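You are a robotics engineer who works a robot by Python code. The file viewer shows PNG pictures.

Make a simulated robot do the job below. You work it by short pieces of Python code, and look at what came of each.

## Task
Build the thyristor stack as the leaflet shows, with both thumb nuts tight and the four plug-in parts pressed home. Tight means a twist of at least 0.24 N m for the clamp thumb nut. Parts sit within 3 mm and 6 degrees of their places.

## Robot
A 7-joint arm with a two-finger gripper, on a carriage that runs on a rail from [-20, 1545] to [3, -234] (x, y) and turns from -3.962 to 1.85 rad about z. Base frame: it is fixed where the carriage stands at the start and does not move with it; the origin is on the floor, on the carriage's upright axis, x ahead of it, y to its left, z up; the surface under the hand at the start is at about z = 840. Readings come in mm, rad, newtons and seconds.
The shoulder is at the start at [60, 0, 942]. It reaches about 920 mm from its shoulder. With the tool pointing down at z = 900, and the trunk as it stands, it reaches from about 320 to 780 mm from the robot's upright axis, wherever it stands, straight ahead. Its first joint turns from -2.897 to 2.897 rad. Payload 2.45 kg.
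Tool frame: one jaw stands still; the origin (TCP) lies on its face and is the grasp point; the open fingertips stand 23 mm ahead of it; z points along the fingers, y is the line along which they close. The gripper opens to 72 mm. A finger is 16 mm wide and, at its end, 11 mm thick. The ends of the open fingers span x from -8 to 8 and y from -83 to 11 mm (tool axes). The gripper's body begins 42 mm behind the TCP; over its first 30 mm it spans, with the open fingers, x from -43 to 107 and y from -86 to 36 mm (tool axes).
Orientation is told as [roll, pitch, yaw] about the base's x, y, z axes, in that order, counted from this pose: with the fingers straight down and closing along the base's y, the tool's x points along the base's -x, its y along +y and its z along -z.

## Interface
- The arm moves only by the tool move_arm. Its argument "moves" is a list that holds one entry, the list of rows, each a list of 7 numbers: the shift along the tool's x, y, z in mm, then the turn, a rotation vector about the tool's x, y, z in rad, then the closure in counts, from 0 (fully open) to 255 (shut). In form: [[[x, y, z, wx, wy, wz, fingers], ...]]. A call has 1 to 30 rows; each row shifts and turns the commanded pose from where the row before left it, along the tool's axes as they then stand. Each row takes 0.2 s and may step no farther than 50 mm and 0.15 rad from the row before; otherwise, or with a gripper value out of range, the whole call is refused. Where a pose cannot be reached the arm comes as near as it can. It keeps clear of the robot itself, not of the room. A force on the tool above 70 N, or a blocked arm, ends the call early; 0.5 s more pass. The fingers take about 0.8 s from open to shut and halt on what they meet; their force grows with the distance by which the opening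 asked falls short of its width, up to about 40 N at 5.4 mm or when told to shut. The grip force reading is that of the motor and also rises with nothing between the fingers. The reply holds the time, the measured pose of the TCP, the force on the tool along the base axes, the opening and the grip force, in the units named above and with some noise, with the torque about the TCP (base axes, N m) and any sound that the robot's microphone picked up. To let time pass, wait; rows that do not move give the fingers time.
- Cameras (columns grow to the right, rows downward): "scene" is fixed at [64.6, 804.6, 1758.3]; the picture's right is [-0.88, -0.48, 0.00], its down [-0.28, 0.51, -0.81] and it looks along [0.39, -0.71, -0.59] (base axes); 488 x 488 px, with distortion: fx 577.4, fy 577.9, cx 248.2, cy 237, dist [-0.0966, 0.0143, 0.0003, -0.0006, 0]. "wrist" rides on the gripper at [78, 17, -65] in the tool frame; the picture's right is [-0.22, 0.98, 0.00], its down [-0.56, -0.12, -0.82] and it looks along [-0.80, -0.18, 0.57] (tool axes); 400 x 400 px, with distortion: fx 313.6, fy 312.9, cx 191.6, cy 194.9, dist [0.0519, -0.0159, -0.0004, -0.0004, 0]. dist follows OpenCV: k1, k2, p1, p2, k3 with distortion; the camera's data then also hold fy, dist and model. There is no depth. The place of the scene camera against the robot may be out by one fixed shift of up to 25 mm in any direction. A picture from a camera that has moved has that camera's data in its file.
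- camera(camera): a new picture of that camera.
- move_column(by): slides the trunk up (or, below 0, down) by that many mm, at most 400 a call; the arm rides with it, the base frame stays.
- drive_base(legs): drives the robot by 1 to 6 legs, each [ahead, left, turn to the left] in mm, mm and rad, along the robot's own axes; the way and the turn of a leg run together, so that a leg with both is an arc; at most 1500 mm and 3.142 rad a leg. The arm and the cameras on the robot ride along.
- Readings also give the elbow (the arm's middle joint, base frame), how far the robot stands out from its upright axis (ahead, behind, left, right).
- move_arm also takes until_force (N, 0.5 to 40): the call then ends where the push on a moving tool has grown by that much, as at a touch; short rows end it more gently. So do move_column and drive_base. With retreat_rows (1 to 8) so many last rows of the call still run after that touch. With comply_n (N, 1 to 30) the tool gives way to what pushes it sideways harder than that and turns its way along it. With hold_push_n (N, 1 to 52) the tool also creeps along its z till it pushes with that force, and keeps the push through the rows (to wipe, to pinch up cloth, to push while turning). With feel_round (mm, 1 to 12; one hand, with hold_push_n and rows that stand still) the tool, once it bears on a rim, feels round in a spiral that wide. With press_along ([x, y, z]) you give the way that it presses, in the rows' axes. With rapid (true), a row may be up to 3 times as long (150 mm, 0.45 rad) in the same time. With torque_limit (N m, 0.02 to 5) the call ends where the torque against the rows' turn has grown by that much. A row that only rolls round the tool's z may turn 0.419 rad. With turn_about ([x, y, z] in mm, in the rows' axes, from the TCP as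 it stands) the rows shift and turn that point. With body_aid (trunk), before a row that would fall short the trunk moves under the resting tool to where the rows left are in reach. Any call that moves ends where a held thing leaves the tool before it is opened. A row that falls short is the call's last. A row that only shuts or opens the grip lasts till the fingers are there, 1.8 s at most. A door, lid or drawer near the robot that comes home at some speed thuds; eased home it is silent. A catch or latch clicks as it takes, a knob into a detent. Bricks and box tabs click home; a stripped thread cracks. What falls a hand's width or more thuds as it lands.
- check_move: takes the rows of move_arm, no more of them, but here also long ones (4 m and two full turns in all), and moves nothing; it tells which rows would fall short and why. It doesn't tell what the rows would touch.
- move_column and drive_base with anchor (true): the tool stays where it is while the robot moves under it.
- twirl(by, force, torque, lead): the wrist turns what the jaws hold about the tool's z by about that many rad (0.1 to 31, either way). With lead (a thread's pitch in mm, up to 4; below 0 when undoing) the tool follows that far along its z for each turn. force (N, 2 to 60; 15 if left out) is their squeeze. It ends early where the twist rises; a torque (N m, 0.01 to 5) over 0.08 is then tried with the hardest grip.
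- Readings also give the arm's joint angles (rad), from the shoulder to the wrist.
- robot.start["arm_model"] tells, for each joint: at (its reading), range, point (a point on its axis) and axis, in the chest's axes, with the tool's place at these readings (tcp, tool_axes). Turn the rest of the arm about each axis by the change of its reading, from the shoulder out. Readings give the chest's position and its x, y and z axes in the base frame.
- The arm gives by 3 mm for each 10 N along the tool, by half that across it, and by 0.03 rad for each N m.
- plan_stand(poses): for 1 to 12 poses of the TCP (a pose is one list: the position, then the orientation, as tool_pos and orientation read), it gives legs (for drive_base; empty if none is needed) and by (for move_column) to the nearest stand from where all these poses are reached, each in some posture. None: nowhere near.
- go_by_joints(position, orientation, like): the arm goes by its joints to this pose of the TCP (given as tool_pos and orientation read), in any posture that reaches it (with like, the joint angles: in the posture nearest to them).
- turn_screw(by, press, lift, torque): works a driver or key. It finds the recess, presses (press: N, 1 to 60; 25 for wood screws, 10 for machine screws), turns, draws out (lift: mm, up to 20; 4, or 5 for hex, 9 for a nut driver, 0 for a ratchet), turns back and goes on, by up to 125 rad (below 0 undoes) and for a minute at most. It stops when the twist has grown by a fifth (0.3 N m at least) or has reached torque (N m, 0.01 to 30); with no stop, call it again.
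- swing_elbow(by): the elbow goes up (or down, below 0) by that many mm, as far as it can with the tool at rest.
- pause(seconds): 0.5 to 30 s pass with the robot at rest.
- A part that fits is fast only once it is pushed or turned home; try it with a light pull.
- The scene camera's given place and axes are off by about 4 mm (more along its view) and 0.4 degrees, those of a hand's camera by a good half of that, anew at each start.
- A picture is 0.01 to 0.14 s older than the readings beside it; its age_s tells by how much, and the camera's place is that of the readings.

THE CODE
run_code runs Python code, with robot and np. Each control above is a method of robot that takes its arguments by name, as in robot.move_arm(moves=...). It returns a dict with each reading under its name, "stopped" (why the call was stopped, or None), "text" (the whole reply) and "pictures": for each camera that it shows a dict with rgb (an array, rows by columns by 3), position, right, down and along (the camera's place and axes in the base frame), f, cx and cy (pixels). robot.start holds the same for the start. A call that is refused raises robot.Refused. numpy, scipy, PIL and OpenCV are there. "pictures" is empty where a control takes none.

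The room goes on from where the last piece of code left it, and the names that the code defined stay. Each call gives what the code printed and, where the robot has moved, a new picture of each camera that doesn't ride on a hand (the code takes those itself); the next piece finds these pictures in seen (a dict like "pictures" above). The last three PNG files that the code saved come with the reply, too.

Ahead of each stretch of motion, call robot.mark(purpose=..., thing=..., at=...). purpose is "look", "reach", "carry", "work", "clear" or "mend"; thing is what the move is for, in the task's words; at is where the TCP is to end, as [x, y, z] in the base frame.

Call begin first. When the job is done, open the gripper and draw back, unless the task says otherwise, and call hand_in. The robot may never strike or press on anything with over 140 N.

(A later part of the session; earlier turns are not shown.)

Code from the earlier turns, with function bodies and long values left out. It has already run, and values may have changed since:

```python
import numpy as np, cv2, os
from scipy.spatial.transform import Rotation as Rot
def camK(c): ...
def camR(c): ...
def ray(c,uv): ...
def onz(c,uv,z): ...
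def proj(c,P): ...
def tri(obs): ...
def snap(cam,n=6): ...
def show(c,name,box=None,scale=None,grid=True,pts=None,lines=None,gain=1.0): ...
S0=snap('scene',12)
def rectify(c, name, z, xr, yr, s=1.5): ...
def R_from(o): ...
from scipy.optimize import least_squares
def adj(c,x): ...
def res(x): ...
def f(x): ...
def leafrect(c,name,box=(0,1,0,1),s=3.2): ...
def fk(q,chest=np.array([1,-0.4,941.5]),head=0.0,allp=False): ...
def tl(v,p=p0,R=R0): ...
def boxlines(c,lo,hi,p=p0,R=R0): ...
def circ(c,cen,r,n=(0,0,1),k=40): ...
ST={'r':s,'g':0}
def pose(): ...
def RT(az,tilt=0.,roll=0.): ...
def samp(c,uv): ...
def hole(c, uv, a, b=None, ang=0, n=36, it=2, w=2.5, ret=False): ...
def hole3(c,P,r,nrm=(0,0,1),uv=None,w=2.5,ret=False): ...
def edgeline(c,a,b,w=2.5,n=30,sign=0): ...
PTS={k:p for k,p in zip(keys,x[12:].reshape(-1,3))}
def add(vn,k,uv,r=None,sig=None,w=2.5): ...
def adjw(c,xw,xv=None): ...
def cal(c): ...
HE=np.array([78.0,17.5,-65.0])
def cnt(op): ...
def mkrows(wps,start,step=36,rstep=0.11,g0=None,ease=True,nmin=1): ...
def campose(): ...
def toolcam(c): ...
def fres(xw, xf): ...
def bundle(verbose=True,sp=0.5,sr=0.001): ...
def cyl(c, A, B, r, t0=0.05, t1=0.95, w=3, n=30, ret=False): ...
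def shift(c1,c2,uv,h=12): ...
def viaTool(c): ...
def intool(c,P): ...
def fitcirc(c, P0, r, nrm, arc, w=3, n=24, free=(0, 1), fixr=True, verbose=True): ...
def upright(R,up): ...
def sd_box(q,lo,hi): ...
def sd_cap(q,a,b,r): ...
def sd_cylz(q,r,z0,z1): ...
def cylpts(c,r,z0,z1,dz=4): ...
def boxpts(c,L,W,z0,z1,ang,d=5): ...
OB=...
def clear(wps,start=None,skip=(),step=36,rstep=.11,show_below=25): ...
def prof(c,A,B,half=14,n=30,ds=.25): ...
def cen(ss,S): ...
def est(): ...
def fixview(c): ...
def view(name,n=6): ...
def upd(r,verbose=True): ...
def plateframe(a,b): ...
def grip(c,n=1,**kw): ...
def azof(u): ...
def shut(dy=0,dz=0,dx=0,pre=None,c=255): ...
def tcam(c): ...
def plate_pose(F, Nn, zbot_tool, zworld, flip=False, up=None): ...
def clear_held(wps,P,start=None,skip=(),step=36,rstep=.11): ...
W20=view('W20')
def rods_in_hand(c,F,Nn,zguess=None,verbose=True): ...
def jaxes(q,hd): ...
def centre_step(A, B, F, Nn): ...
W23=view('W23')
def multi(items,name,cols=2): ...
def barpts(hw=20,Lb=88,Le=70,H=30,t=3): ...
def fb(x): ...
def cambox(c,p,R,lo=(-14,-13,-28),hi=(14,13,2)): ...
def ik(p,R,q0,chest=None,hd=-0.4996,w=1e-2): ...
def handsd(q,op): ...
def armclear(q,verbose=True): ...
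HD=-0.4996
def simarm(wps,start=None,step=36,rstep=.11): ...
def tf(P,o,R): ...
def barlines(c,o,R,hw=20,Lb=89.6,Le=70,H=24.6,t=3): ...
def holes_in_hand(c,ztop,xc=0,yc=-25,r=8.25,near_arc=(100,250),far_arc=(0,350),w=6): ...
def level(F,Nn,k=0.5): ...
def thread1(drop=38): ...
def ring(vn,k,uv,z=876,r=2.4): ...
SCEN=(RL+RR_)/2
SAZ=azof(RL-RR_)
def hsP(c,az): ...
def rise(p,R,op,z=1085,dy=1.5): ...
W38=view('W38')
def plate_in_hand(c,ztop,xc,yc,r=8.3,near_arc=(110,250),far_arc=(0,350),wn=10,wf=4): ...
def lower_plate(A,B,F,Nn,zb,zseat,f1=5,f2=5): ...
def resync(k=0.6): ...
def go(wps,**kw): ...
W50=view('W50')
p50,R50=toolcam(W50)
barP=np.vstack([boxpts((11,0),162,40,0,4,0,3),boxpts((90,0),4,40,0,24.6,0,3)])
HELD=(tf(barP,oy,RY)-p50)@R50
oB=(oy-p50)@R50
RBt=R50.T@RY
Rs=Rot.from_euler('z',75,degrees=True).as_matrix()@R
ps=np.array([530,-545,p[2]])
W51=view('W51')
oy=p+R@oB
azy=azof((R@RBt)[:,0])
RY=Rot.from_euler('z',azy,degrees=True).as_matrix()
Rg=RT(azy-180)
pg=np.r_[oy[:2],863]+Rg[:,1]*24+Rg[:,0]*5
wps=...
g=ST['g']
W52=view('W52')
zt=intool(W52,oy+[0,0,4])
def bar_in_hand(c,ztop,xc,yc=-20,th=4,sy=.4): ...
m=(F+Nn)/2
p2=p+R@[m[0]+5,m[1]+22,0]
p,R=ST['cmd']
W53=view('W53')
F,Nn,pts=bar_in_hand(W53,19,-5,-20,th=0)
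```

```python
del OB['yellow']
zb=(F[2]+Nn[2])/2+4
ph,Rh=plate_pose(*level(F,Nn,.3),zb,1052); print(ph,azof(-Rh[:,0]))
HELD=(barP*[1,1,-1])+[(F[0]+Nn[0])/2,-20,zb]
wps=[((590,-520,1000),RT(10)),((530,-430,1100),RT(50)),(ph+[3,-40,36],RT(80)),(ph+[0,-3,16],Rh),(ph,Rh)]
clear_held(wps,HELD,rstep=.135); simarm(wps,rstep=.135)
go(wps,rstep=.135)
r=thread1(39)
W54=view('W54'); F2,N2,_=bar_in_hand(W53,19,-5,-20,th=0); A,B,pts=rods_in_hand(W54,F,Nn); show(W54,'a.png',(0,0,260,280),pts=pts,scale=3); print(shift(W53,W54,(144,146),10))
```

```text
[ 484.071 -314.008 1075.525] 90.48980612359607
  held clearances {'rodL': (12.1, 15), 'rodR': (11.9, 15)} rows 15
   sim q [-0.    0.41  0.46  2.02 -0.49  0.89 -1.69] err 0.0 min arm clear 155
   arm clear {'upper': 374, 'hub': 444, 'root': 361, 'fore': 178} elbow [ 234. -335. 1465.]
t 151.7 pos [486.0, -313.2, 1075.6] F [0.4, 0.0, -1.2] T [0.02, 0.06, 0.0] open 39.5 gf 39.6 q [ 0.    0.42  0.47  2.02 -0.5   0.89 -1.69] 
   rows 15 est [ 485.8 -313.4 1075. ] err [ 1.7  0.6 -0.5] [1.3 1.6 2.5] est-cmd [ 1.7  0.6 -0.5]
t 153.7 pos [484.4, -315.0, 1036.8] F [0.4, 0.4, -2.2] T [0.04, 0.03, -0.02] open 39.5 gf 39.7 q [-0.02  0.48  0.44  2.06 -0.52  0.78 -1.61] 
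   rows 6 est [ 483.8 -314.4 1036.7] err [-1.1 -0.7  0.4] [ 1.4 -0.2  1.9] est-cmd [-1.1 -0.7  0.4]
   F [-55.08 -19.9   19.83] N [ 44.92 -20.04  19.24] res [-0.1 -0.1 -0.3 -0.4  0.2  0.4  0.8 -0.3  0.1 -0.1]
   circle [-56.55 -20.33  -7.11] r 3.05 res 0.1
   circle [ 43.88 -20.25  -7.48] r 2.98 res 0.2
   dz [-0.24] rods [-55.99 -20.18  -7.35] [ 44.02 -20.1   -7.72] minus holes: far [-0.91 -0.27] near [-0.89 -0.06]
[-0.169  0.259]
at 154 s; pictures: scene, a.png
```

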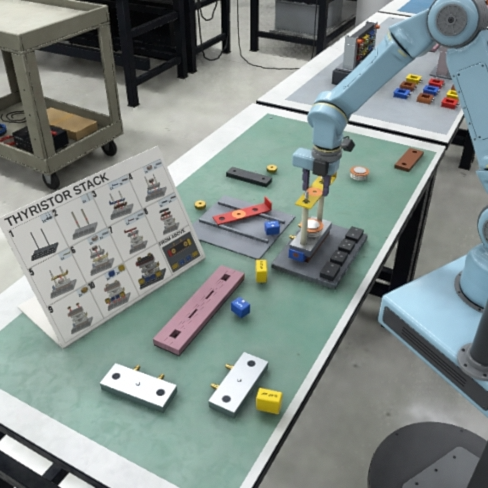

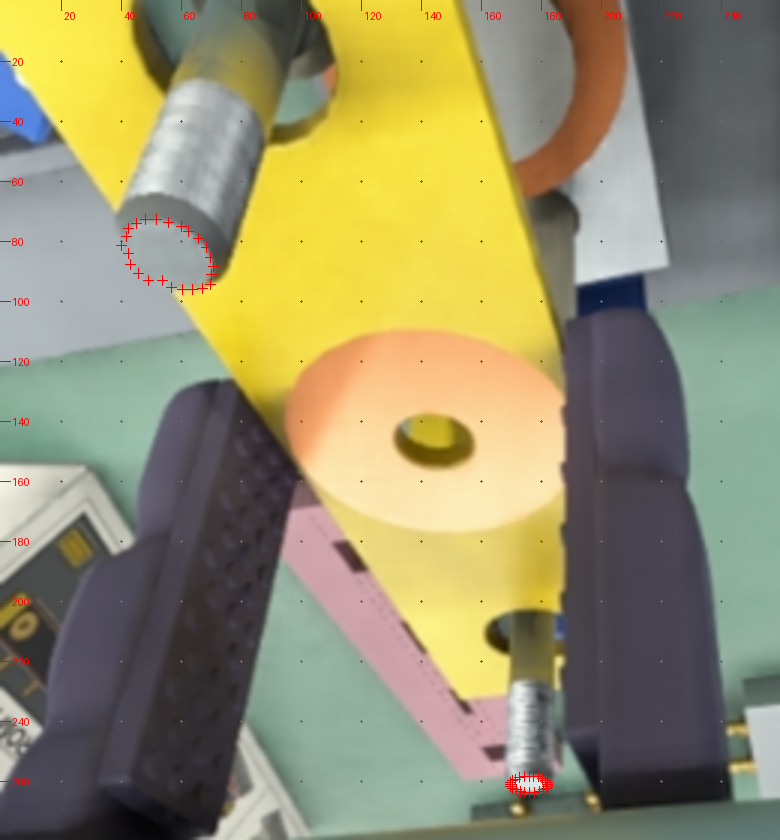

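```python
r=lower_plate(A,B,F,Nn,zb,922.6,f1=4,f2=3)
W55=view('W55')
multi([(W20,(275,210,325,255),10),(S0,(245,380,290,420),11),(W38,(340,255,400,345),6),(W23,(310,300,350,345),10)],'a.png')
show(W55,'b.png',(0,0,400,290),scale=2)
```

```text
corr [-0.9  -0.17  0.  ] yaw mrad 2.2
t 155.0 pos [485.7, -313.7, 1016.3] F [-0.5, 1.2, -2.8] T [0.03, 0.07, -0.02] open 39.5 gf 39.4 q [-0.05  0.52  0.42  2.07 -0.53  0.72 -1.56] 
   rows 5 est [ 486.  -313.7 1016.2] err [ 1.5 -0.6 -0.3] [0.5 0.5 0.8] est-cmd [ 1.5 -0.6 -0.3]
t 156.2 pos [484.5, -313.1, 954.4] F [-0.6, 0.6, -1.7] T [0.05, 0.07, 0.02] open 39.5 gf 39.3 q [-0.11  0.64  0.33  2.11 -0.58  0.54 -1.43] 
   rows 4 est [ 483.9 -312.8  954.6] err [-1.4  0.6  0.3] [0.3 0.2 1.6] est-cmd [-1.4  0.6  0.3]
t 157.6 pos [484.8, -312.7, 948.0] F [-0.7, -0.1, -3.4] T [0.05, 0.06, 0.01] open 39.5 gf 39.3 q [-0.12  0.66  0.32  2.11 -0.59  0.52 -1.41] STOP stopped in row 4: the force on the tool changed by as much as was asked; the commanded pose now lies on the row's line, as far along as the tool got
   rows 5 est [ 484.9 -313.   947.4] err [0.3 0.1 8.9] [-0.  -0.  -0.7] est-cmd [0.3 0.1 0. ]
underside z 923.8360556642191
at 158 s; pictures: scene, a.png, b.png
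```

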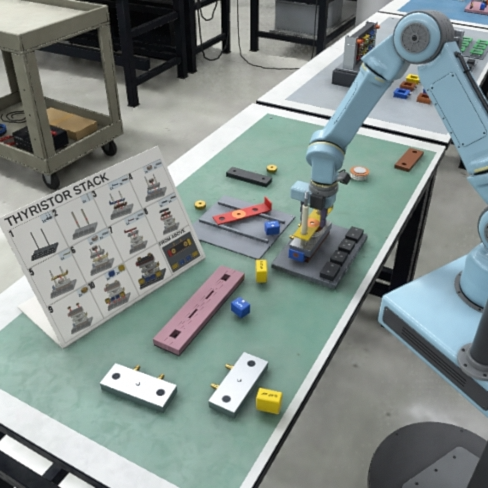

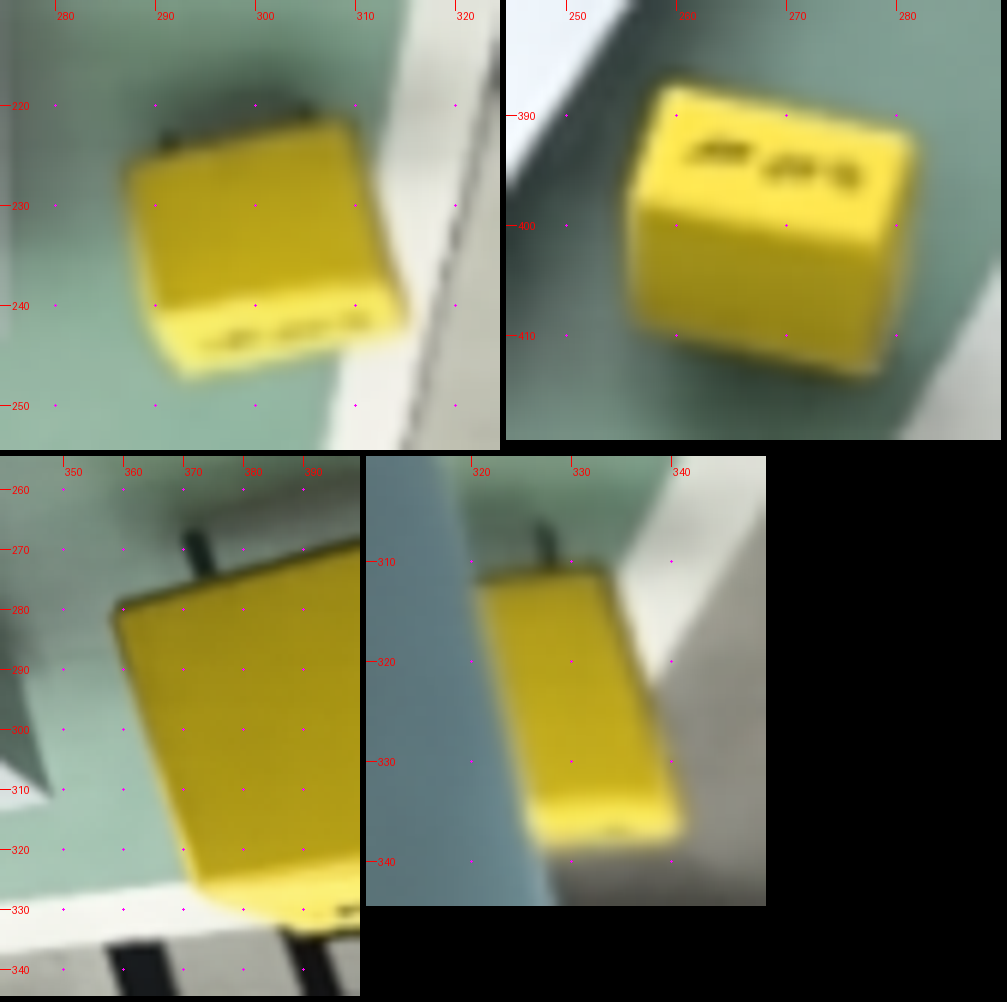

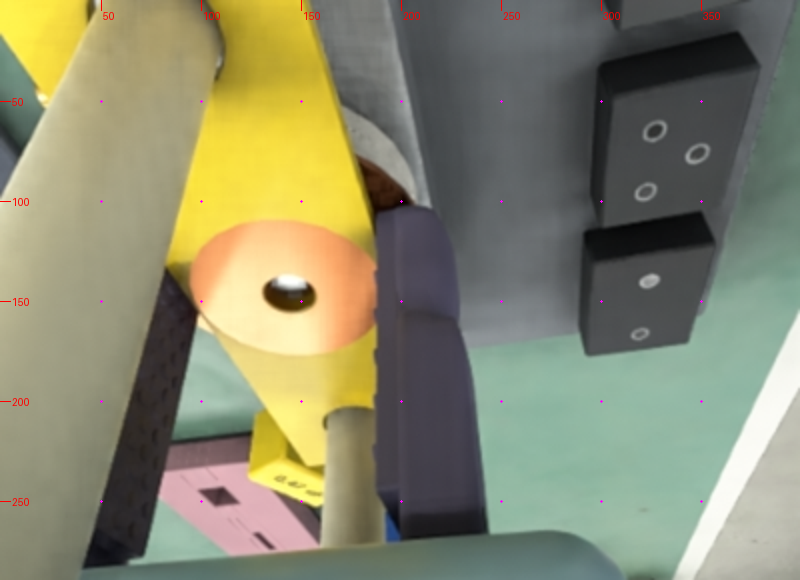

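```python
C2=[]
for a,b in [((259,387.2),(289.7,241)),((281.5,392),(313.3,237.8)),((278.5,402.2),(315.5,243)),((255.6,397.6),(292.7,247.2))]:
    P,e=tri([(cal('S0'),a),(cal('W20'),b)]); C2.append(P); print(P,e)
C2=np.array(C2); cc=C2.mean(0); e=(C2[0]+C2[3]-C2[1]-C2[2])/2; print(cc,np.linalg.norm(e),azof(e),np.linalg.norm((C2[2]+C2[3]-C2[0]-C2[1])/2))
print(tri([(cal('W38'),(372.5,327)),(cal('W20'),(289.7,241))]),tri([(cal('W38'),(358,279.3)),(cal('W20'),(286.7,225.5))]),onz(cal('W38'),(371.7,267),840),onz(cal('W20'),(291,223),840),onz(cal('W20'),(305,220.3),840))
OB['cap2']=boxpts(cc,42,22,848,cc[2],azof(e),2)
OB['stack']=np.vstack([OB['stack'],tf(barP,np.r_[SCEN[:2],923],Rot.from_euler('z',SAZ+180,degrees=True).as_matrix())])
def hsP(c,az):
    P=np.vstack([boxpts((0,0),140,56,840,860,0,4),boxpts((28,-37),9,20,845,855,0,3),boxpts((-28,-37),9,20,845,855,0,3)])
    return tf(P,np.r_[c[:2],0],Rot.from_euler('z',az,degrees=True).as_matrix())
c2,u2=plateframe(PTS['h2b'],PTS['h2a']); OB['h2']=hsP(c2,azof(u2)); print(c2,azof(u2))
Rg=RT(azof(u2)); pg=np.r_[c2[:2],846+23]+Rg[:,1]*(28+3)
clear([(pg,Rg,cnt(68))],start=(pg+[0,0,80],Rg),skip=['h2'])
```

```text
[391.75  172.663 883.205] [array([0.4, 0.1]), array([-0.4,  0.1])]
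[350.324 163.661 884.924] [array([-0.1, -0. ]), array([ 0.1, -0. ])]
[344.402 187.044 884.943] [array([0., 0.]), array([-0.,  0.])]
[385.31  198.01  884.817] [array([0.3, 0.1]), array([-0.3,  0.1])]
[367.947 180.345 884.472] 42.369988879113635 13.63286311397405 25.149486524721855
(array([390.763, 170.854, 884.474]), [array([-1.2, -0.8]), array([0.4, 0.3])]) (array([390.444, 172.42 , 850.745]), [array([-0.8, -0.6]), array([0.2, 0.3])]) [379.894 184.646 840.   ] [380.502 182.994 840.   ] [354.66  177.619 840.   ]
[443.674 159.84  859.618] 90.84269358955486
  clearances [((10.6, 3), ('cap2', 'fix'))] rows 4
at 158 s; pictures: none, as the robot has not moved
```

```python
p,R=ST['cmd']
wps=rise(p,R,48)+[((450,-160,1105),RT(90.7),cnt(60)),(pg+[8,-30,125],Rg,cnt(68)),(pg+[0,0,45],Rg,cnt(68))]
g=ST['g'];ST['g']=cnt(48); clear(wps+[(pg,Rg)],start=(p,R)); simarm(wps); ST['g']=g
robot.mark(purpose='clear',thing='yellow bus bar',at=list(wps[2][0]))
grip(cnt(48))
W56=view('W56'); print('bar shift on release',shift(W55,W56,(144,146),10))
robot.mark(purpose='reach',thing='heat sink 2',at=list(pg))
go(wps)
W57=view('W57'); c=cal(W57)
Pf,pts=fitcirc(c,PTS['h2b'],8.3,(0,0,1),(0,350),w=4); print(PTS['h2b'])
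show(W57,'a.png',pts=np.vstack([pts,proj(c,C2),proj(c,c2)]),scale=3)
```

```text
clearances [((1.7, 0.25), ('stack', 'fix')), ((3.0, 21.25), ('h2', 'fix')), ((3.9, 0.25), ('rodL', 'box')), ((6.3, 0.25), ('stack', 'mov')), ((9.0, 21.25), ('h2', 'mov')), ((10.4, 0.25), ('rodR', 'flange')), ((10.6, 21.25), ('cap2', 'fix')), ((16.2, 0.25), ('rodR', 'brk'))] rows 22
   sim q [-1.1   0.91  0.4   1.67 -0.72  0.78 -0.51] err 0.0 min arm clear 72
   arm clear {'upper': 311, 'hub': 311, 'root': 335, 'fore': 343} elbow [ 328.  -52. 1329.]
t 158.1 pos [485.0, -311.6, 946.3] F [-0.55, -0.24, -0.42] T [-0.05, 0.03, 0.01] open 47.7 gf 0.0 q [-0.12  0.66  0.32  2.1  -0.59  0.52 -1.41] 
bar shift on release [-2.522  0.837]
t 162.9 pos [412.1, 159.2, 912.9] F [-0.5, -0.4, -0.4] T [0.0, 0.0, 0.0] open 67.6 gf 0.0 q [-1.09  0.91  0.42  1.67 -0.74  0.78 -0.49] 
   rows 21 est [412.  159.  913.4] err [-0.7 -0.4 -0.6] [-0.1  2.1 -5.2] est-cmd [-0.7 -0.4 -0.6]
   circle [442.48 212.06 859.62] r 8.3 res 0.17
[442.939 209.821 859.621]
at 163 s; pictures: scene, a.png
```

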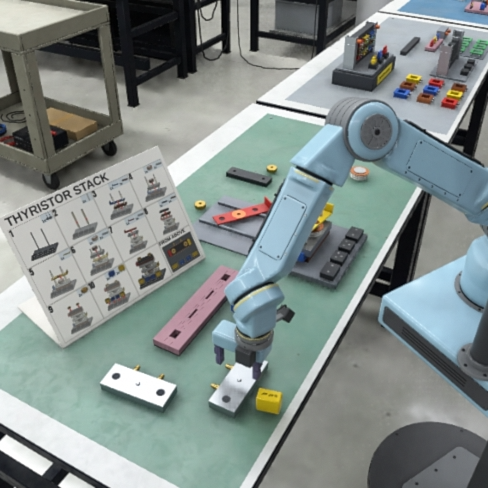

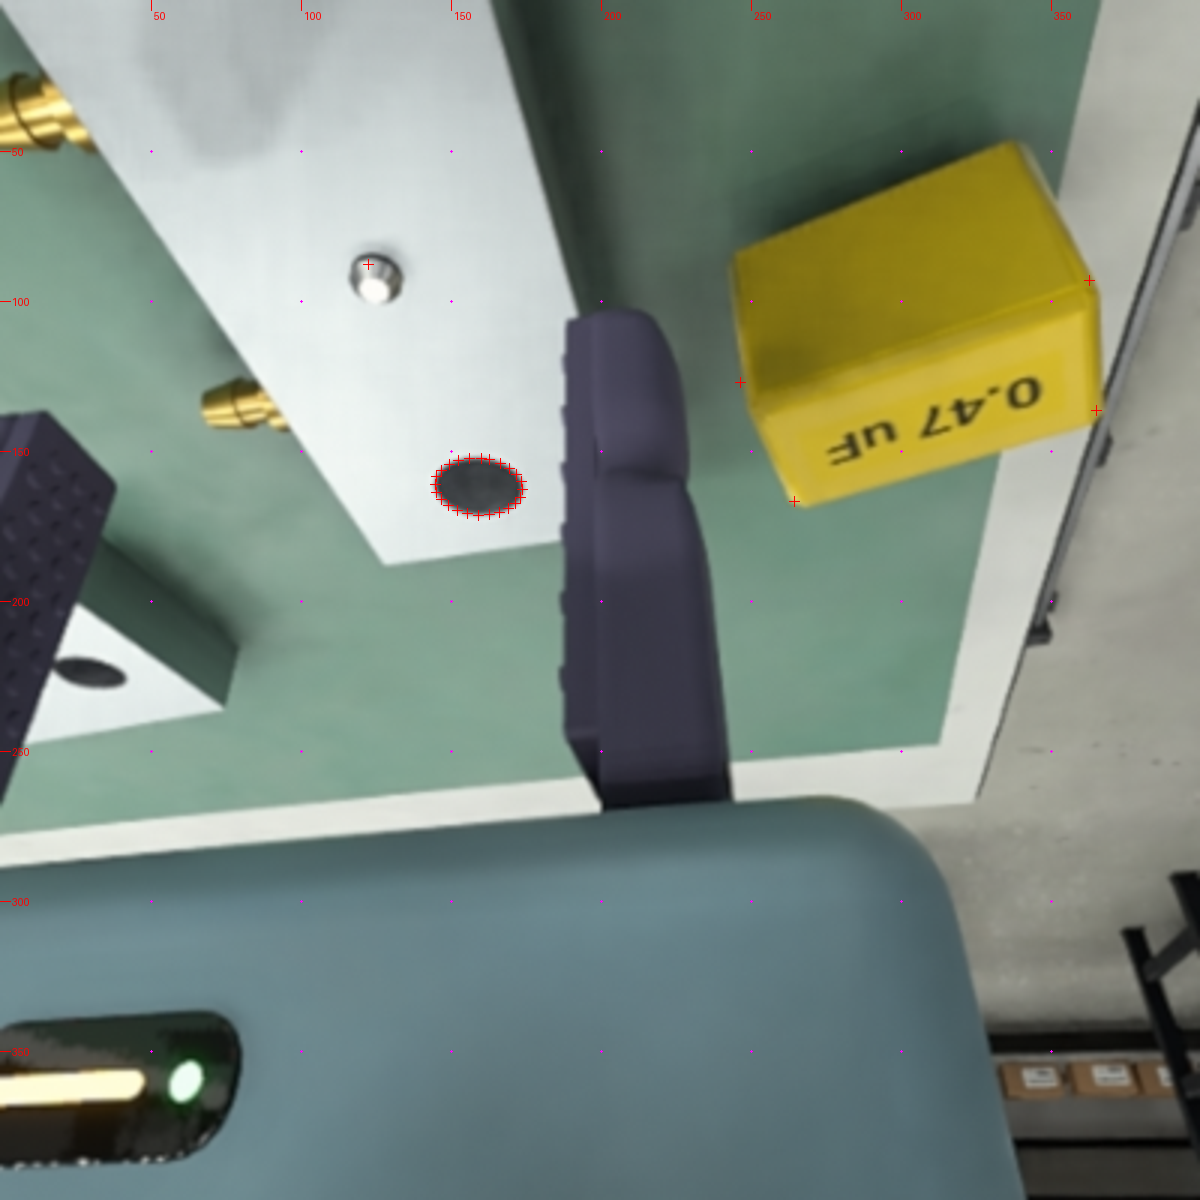

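```python
add('W57','h2b',(159.3,161.5),8.3); PTS['h3b']=np.array([560,258,860.]); add('W57','h3b',(29.5,223.7),8.2)
Pc=onz(c,(124.7,91.5),860); print(Pc)
m=np.r_[(Pf[:2]-50*u2[:2]+Pc[:2])/2,860]
pg=np.r_[m[:2],846+23]+Rg[:,1]*(28+2.5)
r=go([(pg+[0,0,25],Rg),(pg,Rg)],start='est',step=16)
W58=view('W58'); zt=intool(W58,m); F,Nn,pts=plate_in_hand(W58,zt[2],zt[0],zt[1],near_arc=(100,200))
gap=-(F[1]+Nn[1])/2-28; print(gap)
shut(dy=-max(gap-0.4,0),pre=cnt(62))
W59=view('W59'); zt=intool(W59,m); F,Nn,pts=plate_in_hand(W59,zt[2],(F[0]+Nn[0])/2,-28,near_arc=(100,200))
show(W59,'a.png',(0,0,400,280),pts=pts,scale=3)
```

```text
W57 h2b [159.17 162.08] d [-0.1  0.6] r 8.26
W57 h3b [ 29.32 223.92] d [-0.2  0.2] r 8.28
[443.234 161.784 860.   ]
t 164.2 pos [415.2, 162.8, 867.1] F [-0.5, -0.5, -0.1] T [0.03, 0.0, 0.01] open 67.6 gf 0.1 q [-1.12  1.    0.38  1.64 -0.76  0.71 -0.46] 
   rows 4 est [414.8 162.1 866.8] err [ 2.   0.6 -2.2] [-1.   1.3  3.8] est-cmd [ 1.6  0.4 -2.6]
   F [-48.8  -29.14   8.23] N [ 51.19 -27.76   7.37] res [ 0.2  0.3 -0.4 -0.1  1.5 -0.9  0.   1.4]
0.45364236956974935
t 165.5 pos [415.7, 162.8, 867.6] F [1.8, -1.0, 2.2] T [-0.08, 0.1, -0.01] open 55.4 gf 39.2 q [-1.12  1.    0.38  1.64 -0.76  0.71 -0.46] 
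   F [-47.84 -28.24   8.23] N [ 52.15 -27.65   7.64] res [ 0.1  0.2 -0.2 -0.1  1.  -0.6  0.1  0.6]
at 166 s; pictures: scene, a.png
```

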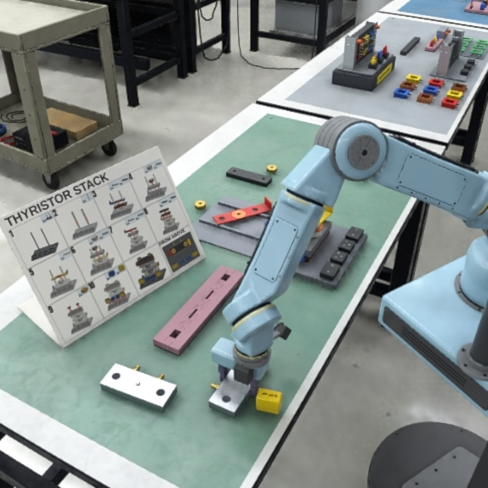

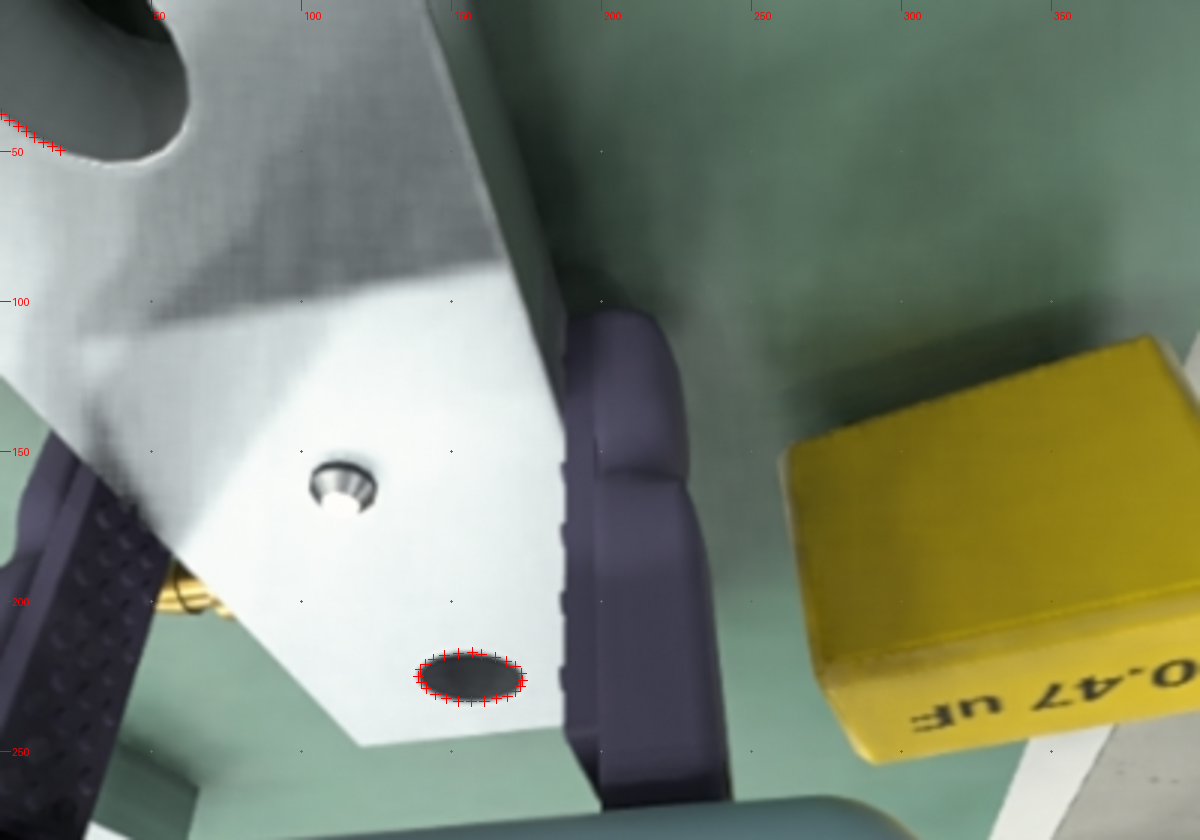

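```python
F,Nn,pts=plate_in_hand(W59,zt[2],2,-28,near_arc=(175,285))
del OB['h2']
zb=(F[2]+Nn[2])/2+20
ph,Rh=plate_pose(*level(F,Nn,0.3),zb,1052); print(ph,azof(-Rh[:,0]))
HELD=boxpts((2,-28),140,56,zb-20,zb,0)
p,R=ST['cmd']
wps=[(p+[0,0,60],R),((440,30,1050),Rh),(ph+[-8,95,36],Rh),(ph+[0,3,16],Rh),(ph,Rh)]
clear_held(wps,HELD); clear(wps); simarm(wps)
robot.mark(purpose='carry',thing='heat sink 2',at=list(ph-[0,0,125]))
go(wps)
r=thread1(39)
W60=view('W60'); A,B,pts=rods_in_hand(W60,F,Nn); show(W60,'a.png',(0,0,260,280),pts=pts,scale=3)
print(shift(W59,W60,(114,162),12))
```

```text
F [-48.16 -28.34   8.42] N [ 51.83 -27.5    7.78] res [ 0.1  0.3 -0.3 -0.1  1.2 -0.6  0.2  0.8]
[ 476.049 -307.415 1080.105] 91.05373324962125
  held clearances {'rodL': (8.1, 18), 'rodR': (7.9, 18), 'cap2': (22.9, 0.3)} rows 18
  clearances [((10.7, 1), ('cap2', 'fix')), ((23.6, 1.5), ('cap2', 'mov'))] rows 18
   sim q [ 0.01  0.39  0.49  2.05 -0.49  0.89 -1.69] err 0.0 min arm clear 184
   arm clear {'upper': 376, 'hub': 452, 'root': 368, 'fore': 184} elbow [ 226. -333. 1469.]
t 169.5 pos [477.1, -308.0, 1079.7] F [0.3, 0.2, -2.4] T [-0.04, 0.09, -0.02] open 55.4 gf 39.8 q [ 0.02  0.39  0.5   2.04 -0.51  0.9  -1.68] 
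   rows 18 est [ 477.  -307.9 1079.6] err [ 0.9 -0.5 -0.5] [-1.4  2.6 -0.2] est-cmd [ 0.9 -0.5 -0.5]
t 171.4 pos [476.8, -307.8, 1041.3] F [-0.3, 0.0, -3.8] T [0.01, 0.09, 0.02] open 55.4 gf 39.3 q [-0.02  0.46  0.47  2.08 -0.53  0.78 -1.59] 
   rows 6 est [ 476.9 -307.6 1041. ] err [0.4 0.  0.2] [-1.1  2.7  0.8] est-cmd [0.4 0.  0.2]
   circle [-47.69 -27.15  -3.03] r 2.93 res 0.11
   circle [ 51.54 -26.17  -3.1 ] r 2.94 res 0.19
   dz [0.47] rods [-48.63 -27.48  -2.56] [ 51.34 -26.49  -2.64] minus holes: far [-0.47  0.86] near [-0.49  1.  ]
[-0.009 -0.315]
at 171 s; pictures: scene, a.png
```

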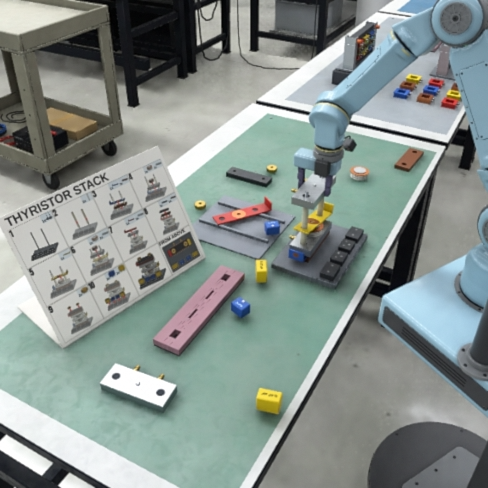

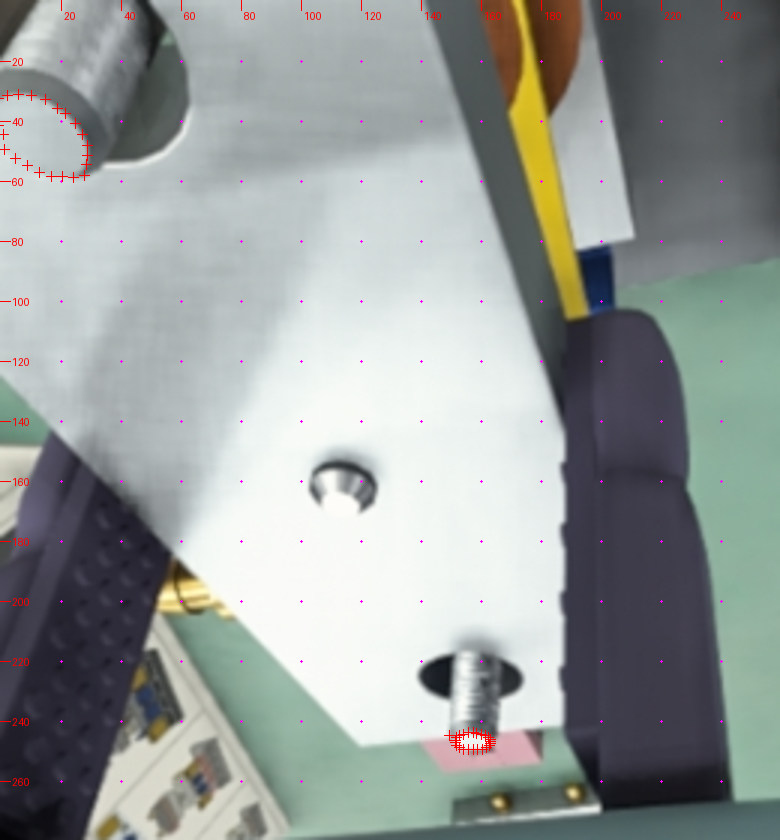

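```python
r=lower_plate(A,B,F,Nn,zb,927)
W61=view('W61'); p,R=toolcam(W61); PIN=p+R@((F+Nn)/2); print('pin',PIN)
S8=snap('scene',8); multi([(W61,(0,0,400,290),2),(S8,(275,185,345,270),7)],'a.png')
```

```text
corr [-0.48  0.93  0.  ] yaw mrad 1.4
t 172.8 pos [476.4, -306.9, 1020.2] F [0.3, -2.2, -2.8] T [-0.01, 0.11, -0.04] open 55.4 gf 39.8 q [-0.04  0.5   0.44  2.1  -0.55  0.72 -1.54] 
   rows 5 est [ 476.8 -306.7 1020.4] err [ 1.1  0.4 -0.6] [-0.9  1.4 -0.7] est-cmd [ 1.1  0.4 -0.6]
t 174.1 pos [475.6, -306.8, 962.4] F [0.5, 0.0, -3.0] T [0.01, 0.05, -0.01] open 55.4 gf 39.0 q [-0.1   0.61  0.36  2.13 -0.6   0.55 -1.41] 
   rows 4 est [ 475.8 -306.9  963.1] err [ 0.1  0.3 -0.6] [-0.1  0.4  0.8] est-cmd [ 0.1  0.3 -0.6]
t 175.4 pos [476.5, -306.3, 955.1] F [-0.2, 0.5, -2.3] T [0.01, 0.02, 0.0] open 55.4 gf 39.4 q [-0.12  0.63  0.35  2.13 -0.61  0.52 -1.39] STOP stopped in row 4: the force on the tool changed by as much as was asked; the commanded pose now lies on the row's line, as far along as the tool got
   rows 5 est [ 476.4 -306.3  955.6] err [0.6 0.6 8.3] [ 0.7 -1.2  0.1] est-cmd [0.6 0.6 0. ]
underside z 927.5463053624082
pin [ 504.363 -307.648  947.502]
at 175 s; pictures: scene, a.png
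```

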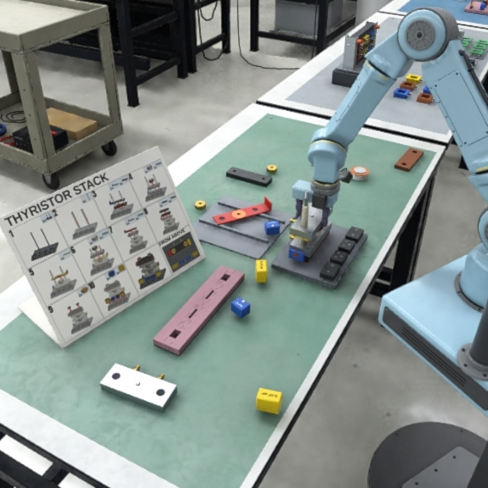

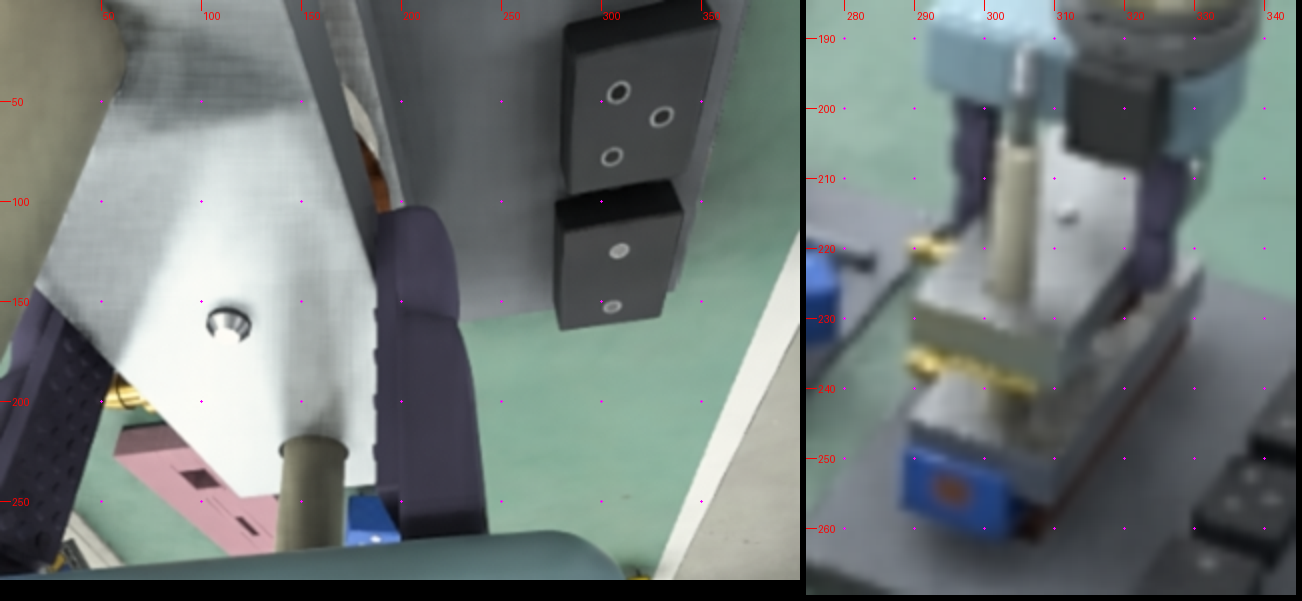

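```python
OB['stack']=np.vstack([OB['stack'],hsP(SCEN,SAZ)+[0,0,87]])
Rg=RT(75); ct=np.array([524.7,-724.5,866]); pg=np.r_[ct[:2],848+23]+Rg[:,1]*(29+4)
p,R=ST['cmd']
wps=rise(p,R,64)+[((480,-480,1100),RT(85),cnt(70)),(pg+[0,20,115],Rg,cnt(70)),(pg+[0,0,40],Rg,cnt(70)),(pg,Rg,cnt(70))]
g=ST['g'];ST['g']=cnt(64); clear(wps,start=(p,R)); simarm(wps); go(wps,dry=True); ST['g']=g
robot.mark(purpose='clear',thing='heat sink 2',at=list(wps[2][0]))
grip(cnt(64))
robot.mark(purpose='reach',thing='thyristor 2',at=list(pg))
go(wps)
W62=view('W62'); t=tcam(W62); T0=intool(W62,ct); print(T0)
Pt,pts=fitcirc(t,T0,19,(0,0,-1),(0,350),w=6,fixr=False)
show(W62,'a.png',(0,40,260,280),pts=pts,scale=2)
```

```text
clearances [((0.2, 0.25), ('stack', 'fix')), ((4.1, 19), ('thy2', 'fix')), ((6.2, 0.25), ('rodL', 'box')), ((7.0, 0.75), ('stack', 'mov')), ((7.9, 19), ('thy2', 'mov')), ((15.7, 0.25), ('rodL', 'flange')), ((19.9, 0.25), ('rodR', 'flange')), ((21.0, 0.5), ('rodL', 'body'))] rows 20
   sim q [ 0.45  1.12  0.27  1.27 -0.59  0.94 -2.15] err 0.0 min arm clear 82
   arm clear {'upper': 293, 'hub': 288, 'root': 293, 'fore': 289} elbow [ 285. -562. 1252.]
20 every row is in reach
t 176.0 pos [476.3, -306.3, 955.1] F [-0.67, -0.34, -0.62] T [0.0, 0.01, -0.01] open 64.5 gf 0.1 q [-0.12  0.63  0.35  2.13 -0.61  0.52 -1.39] 
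t 180.5 pos [492.9, -716.5, 869.0] F [0.8, 0.9, 0.9] T [0.01, -0.06, -0.04] open 69.7 gf 0.0 q [ 0.46  1.12  0.28  1.27 -0.6   0.93 -2.14] 
   rows 20 est [ 493.2 -716.   869.5] err [ 0.4 -0.1 -1.5] [-0.4 -6.6  3. ] est-cmd [ 0.4 -0.1 -1.5]
[  0.168 -32.576   3.704]
   circle [  0.49 -31.95   3.7 ] r 18.8 res 0.1
at 180 s; pictures: scene, a.png
```

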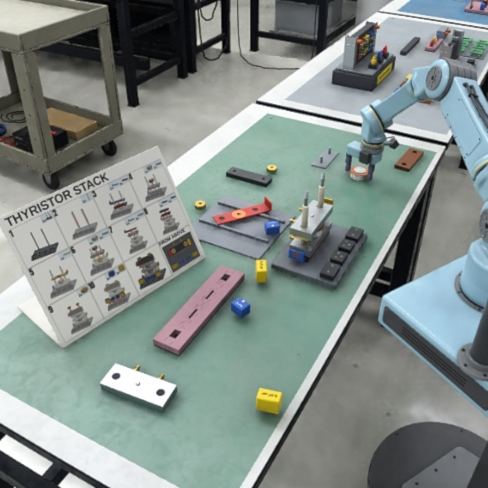

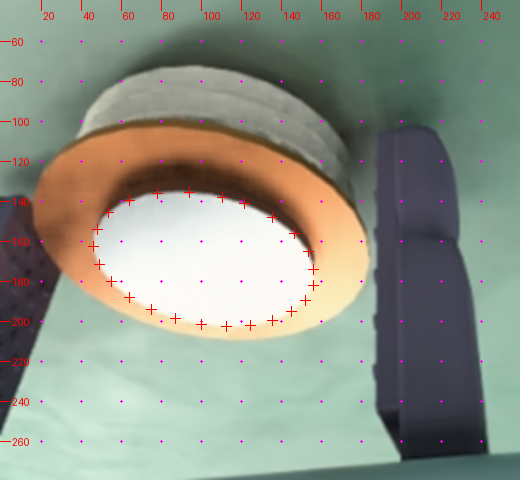

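```python
shut(dy=-2.7,pre=cnt(64))
W63=view('W63'); t=tcam(W63); zt=intool(W63,ct)[2]
Pt,pts=fitcirc(t,(0,-29,zt),19,(0,0,-1),(0,350),w=6,fixr=False)
Pt=HE+(Pt-HE)*(-29-HE[1])/(Pt[1]-HE[1])*0.5+(Pt-HE)*0.5; print(Pt)
del OB['thy2']
TC1=np.array([Pt[0],-29.0,Pt[2]+26])
PINW=np.array([504.3,-308.0,947.3]); Rh=RT(SAZ)
ph=PINW+[0,0,45]-Rh@TC1
p,R=ST['cmd']
HELD=cylpts(TC1,29,TC1[2]-26,TC1[2])
wps=[(p+[0,0,60],R),((480,-520,1080),RT(84)),(ph+[0,-45,80],Rh),(ph+[0,-2,45],Rh),(ph,Rh)]
clear_held(wps,HELD); clear(wps); simarm(wps)
robot.mark(purpose='carry',thing='thyristor 2',at=list(ph-[0,0,45]))
go(wps)
W64=view('W64'); t=tcam(W64)
Pt2,pts=fitcirc(t,Pt,19,(0,0,-1),(0,350),w=6,fixr=False)
Pp=intool(W64,PINW); print(Pp)
multi([(W64,(0,0,260,280),2,{'pts':pts}),(W64,(110,35,170,85),10,{'lines':[circ(t,Pp,4),circ(t,Pp-[0,0,3],2.3)]})],'a.png')
```

```text
t 181.5 pos [496.2, -717.2, 870.1] F [1.3, -0.7, 0.3] T [0.05, 0.03, 0.02] open 57.4 gf 39.3 q [ 0.45  1.12  0.28  1.25 -0.6   0.94 -2.14] 
   circle [  0.12 -28.47   4.25] r 18.88 res 0.1
[ -0.33  -28.735   4.651]
  held clearances {'rodL': (12.9, 18), 'rodR': (8.8, 15.7)} rows 18
  clearances [] rows 18
   sim q [-0.02  0.49  0.46  2.1  -0.55  0.72 -1.53] err 0.0 min arm clear 129
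   arm clear {'upper': 362, 'hub': 414, 'root': 324, 'fore': 129} elbow [ 261. -345. 1448.]
t 185.6 pos [475.2, -310.4, 1023.6] F [-0.2, -0.8, -3.0] T [-0.01, 0.06, 0.0] open 57.4 gf 39.4 q [-0.01  0.5   0.46  2.1  -0.56  0.72 -1.53] 
   rows 18 est [ 474.8 -309.6 1023.2] err [-0.5 -1.   0.2] [ 1.2 -0.8 -0. ] est-cmd [-0.5 -1.   0.2]
   circle [ -0.34 -28.75   4.65] r 19.02 res 0.1
[ -1.216 -29.475  75.899]
at 186 s; pictures: scene, a.png
```

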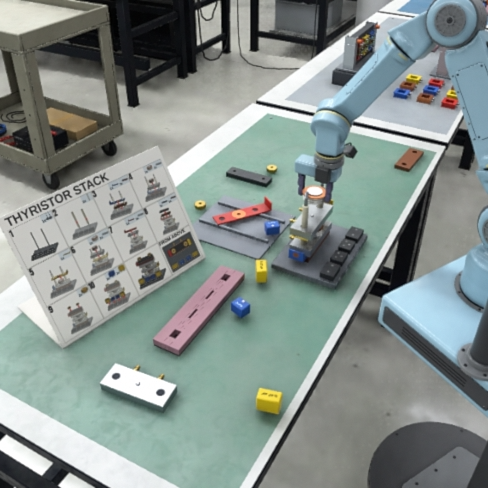

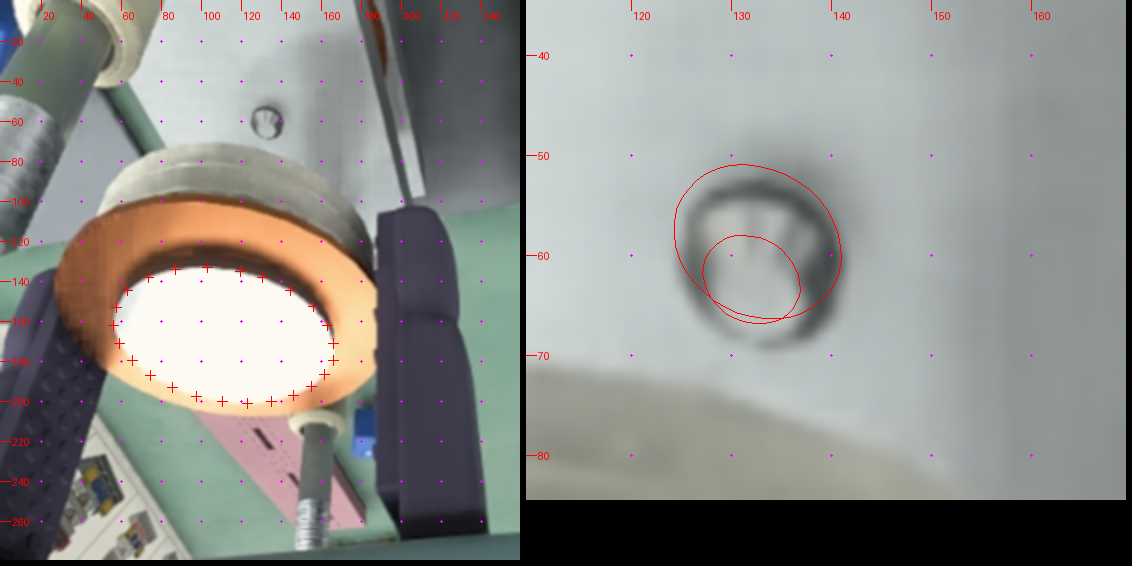

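```python
Pw=onz(cal(W64),(133.0,60.0),947.3); print(Pw)
p,R=toolcam(W64)
tgt=Pw-Rh@TC1
go([(tgt+[0,0,9],Rh)],start=(p,R),step=16)
p,R=est(); d=(tgt-p); d[2]=0; print('resid',d)
pc,Rq=ST['cmd']
r=go([(pc+d*0.6+[0,0,-3],Rq),(pc+d*0.6+[0,0,-14],Rq)],step=3,until_force=5)
W65=view('W65'); p,R=est(); print('thyristor underside',p+R@TC1)
Pt2,pts=fitcirc(tcam(W65),Pt,19,(0,0,-1),(0,350),w=6,fixr=False)
show(W65,'a.png',(0,0,260,280),scale=2)
bundle(['h3a','h3b','h2b'],sp=.6)
c3,u3=plateframe(PTS['h3b'],PTS['h3a']); print(c3,azof(u3))
```

```text
[ 504.365 -307.418  947.3  ]
t 186.8 pos [475.4, -306.9, 986.6] F [0.5, -0.5, -2.8] T [0.02, 0.08, 0.01] open 57.4 gf 39.1 q [-0.06  0.57  0.41  2.12 -0.59  0.61 -1.44] 
   rows 4 est [ 476.2 -307.4  986.5] err [ 0.8  0.7 -0.5] [ 0.9 -0.8 -0.6] est-cmd [ 0.6  0.2 -0.4]
resid [-0.836 -0.68   0.   ]
t 188.5 pos [476.1, -308.0, 977.8] F [-0.4, -0.7, -2.9] T [0.0, 0.11, 0.02] open 57.4 gf 38.9 q [-0.08  0.58  0.39  2.13 -0.6   0.59 -1.42] STOP stopped in row 6: the force on the tool changed by as much as was asked; the commanded pose now lies on the row's line, as far along as the tool got
   rows 6 est [ 476.9 -307.   977.8] err [1.5 0.9 5.1] [ 0.3 -0.7  0.2] est-cmd [1.5 0.9 0. ]
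thyristor underside [ 505.921 -306.333  947.142]
   circle [ -0.32 -28.77   4.65] r 18.99 res 0.13
cost 23.6 n 385 scene [  5.188 -10.214 -14.197] [5.011 3.346 7.782] 
wrist [-0.118  0.125 -2.134] [-6.007  0.698  1.392] sd [0.381 0.498 0.381] [1.276 1.152 1.13 ] fing [ -0.002  -0.152  -0.095   7.715   0.879 -30.832]
  W0 [ 0.28 -0.15  0.18] [ 0.15 -0.39  0.08]
  W1 [-0.14 -0.05  0.1 ] [-0.35  0.15 -0.11]
  W10 [0.07 0.02 0.48] [-0.13 -0.07  0.01]
  W12 [-0.15  0.12 -0.54] [0.07 0.17 0.02]
  W18 [ 0.19 -0.09  0.05] [-0.01 -0.05 -0.08]
  W2 [-0.03 -0.14 -0.53] [ 0.41  0.18 -0.03]
  W20 [0.06 0.41 0.63] [ 1.18 -0.03 -0.16]
  W21 [ 0.    0.12 -0.09] [-0.08  0.01  0.07]
  W23 [ 0.48  0.05 -0.03] [ 0.15 -0.11 -0.06]
  W24 [-0.69 -0.02  0.17] [0.19 0.16 0.43]
  W3 [-0.26 -0.03 -0.07] [-0.05  0.05 -0.13]
  W31 [ 0.01  0.05 -0.13] [0.15 0.04 0.03]
  W37 [-0.18 -0.23 -0.43] [-0.62 -0.04 -0.05]
  W48 [0.08 0.09 0.3 ] [-0.04 -0.07  0.04]
  W57 [ 0.16 -0.29 -0.25] [-0.18 -0.02 -0.1 ]
  W6 [0.12 0.15 0.22] [ 0.   -0.08  0.05]
  h2b [442.5 211.3 859.7] [0.7 0.9 0.9]
  h3a [659.3 271.  859.9] [1.1 1.3 1.1]
  h3b [559.8 259.9 859.7] [1.  1.1 0.9]
[609.536 265.468 859.79 ] -173.62043121649882
at 188 s; pictures: scene, a.png
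```

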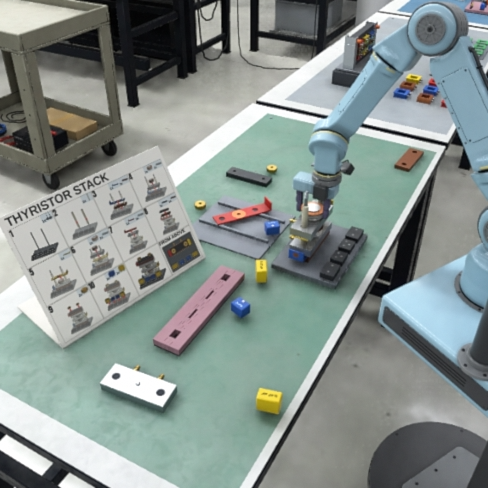

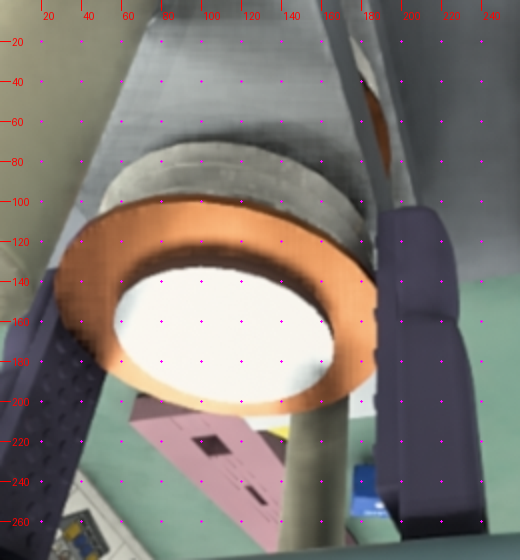

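```python
OB['stack']=np.vstack([OB['stack'],cylpts(SCEN,29,947,973.3)])
def drive_y(dy,turn=0.0,anchor=False):
    global HD
    h=ST['r']['robot x, y, heading'][2]; d=np.array([-23/1779*dy,dy])
    legs=[[float(d@[np.cos(h),np.sin(h)]),float(d@[-np.sin(h),np.cos(h)]),0.0]] if dy else []
    if turn: legs.append([0.,0.,float(turn)])
    r=upd(robot.drive_base(legs=legs,anchor=anchor) if anchor else robot.drive_base(legs=legs))
    HD=np.arctan2(r['chest axes'][0][1],r['chest axes'][0][0]); ST['cmd']=est(); print('   base',r['robot x, y, heading'],HD,r['chest position'])
    return r
p,R=ST['cmd']
robot.mark(purpose='clear',thing='thyristor 2',at=[475,-307,1088])
grip(cnt(66))
W66=view('W66'); fitcirc(tcam(W66),Pt,19,(0,0,-1),(0,350),w=6,fixr=False)
go([(p+R[:,1]*2+[0,0,10],R,cnt(68)),(np.r_[(p+R[:,1]*2)[:2],1090],R,cnt(68))])
az3=azof(-u3); OB['h3']=hsP(c3,az3); OB['gate2']=cylpts((550,-15),24,840,882); OB['pink']=boxpts((637,15),300,70,840,862,90,8)
Rg=RT(az3); pg=np.r_[c3[:2],846+23]+Rg[:,1]*(28+4)
robot.mark(purpose='reach',thing='heat sink 3',at=list(pg))
drive_y(130)
wps=[((540,90,1060),RT(45),cnt(68)),(pg+[-8,-25,90],RT(az3+4),cnt(68)),(pg+[0,0,30],Rg,cnt(68))]
clear(wps+[(pg,Rg)]); simarm(wps+[(pg,Rg)]); go(wps+[(pg,Rg)],dry=True)
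go(wps)
W67=view('W67'); c=cal(W67)
Pf,pts=fitcirc(c,PTS['h3a'],8.3,(0,0,1),(0,350),w=5); print(PTS['h3a'])
show(W67,'a.png',(0,0,400,290),pts=np.vstack([pts,proj(c,c3)]),scale=2)
```

```text
t 189.1 pos [475.8, -308.1, 977.8] F [-0.51, -0.2, -0.85] T [0.03, 0.01, -0.03] open 66.3 gf 0.1 q [-0.08  0.59  0.39  2.13 -0.6   0.59 -1.42] 
   circle [ -0.11 -29.03   4.65] r 18.97 res 0.11
t 190.4 pos [475.5, -307.3, 1090.9] F [-0.7, 0.5, -0.2] T [0.0, -0.01, 0.04] open 67.9 gf 0.0 q [ 0.05  0.37  0.54  2.04 -0.51  0.92 -1.68] 
   rows 5 est [ 475.1 -307.1 1091.2] err [1.  0.3 1.2] [-1.8 -3.3 -0.1] est-cmd [1.  0.3 1.2]
t 192.0 pos [473.3, -177.8, 1089.7] F [0.2, 0.9, 0.9] T [0.0, -0.07, 0.01] open 67.9 gf 0.1 q [ 0.05  0.38  0.54  2.04 -0.51  0.92 -1.68] 
   base [1.9, -100.4, -0.496] -0.4980458133738794 [0.6, -100.2, 1106.2]
  clearances [((4.0, 18), ('h3', 'fix')), ((8.0, 17.25), ('h3', 'mov'))] rows 18
   sim q [-1.1   1.29  0.14  0.83 -0.49  1.22  0.28] err 0.0 min arm clear 209
   arm clear {'upper': 329, 'hub': 322, 'root': 356, 'fore': 256} elbow [ 379.  104. 1183.]
18 every row is in reach
t 196.0 pos [605.7, 298.9, 899.3] F [0.6, -0.4, 1.2] T [0.01, 0.0, -0.01] open 67.9 gf 0.1 q [-1.1   1.24  0.14  0.85 -0.49  1.25  0.26] 
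   rows 17 est [605.6 298.1 899.6] err [-0.4  0.9  0.6] [-0.4  1.9  2.3] est-cmd [-0.4  0.9  0.6]
   circle [658.56 270.58 859.86] r 8.3 res 0.1
[659.288 271.031 859.856]
at 196 s; pictures: scene, a.png
```

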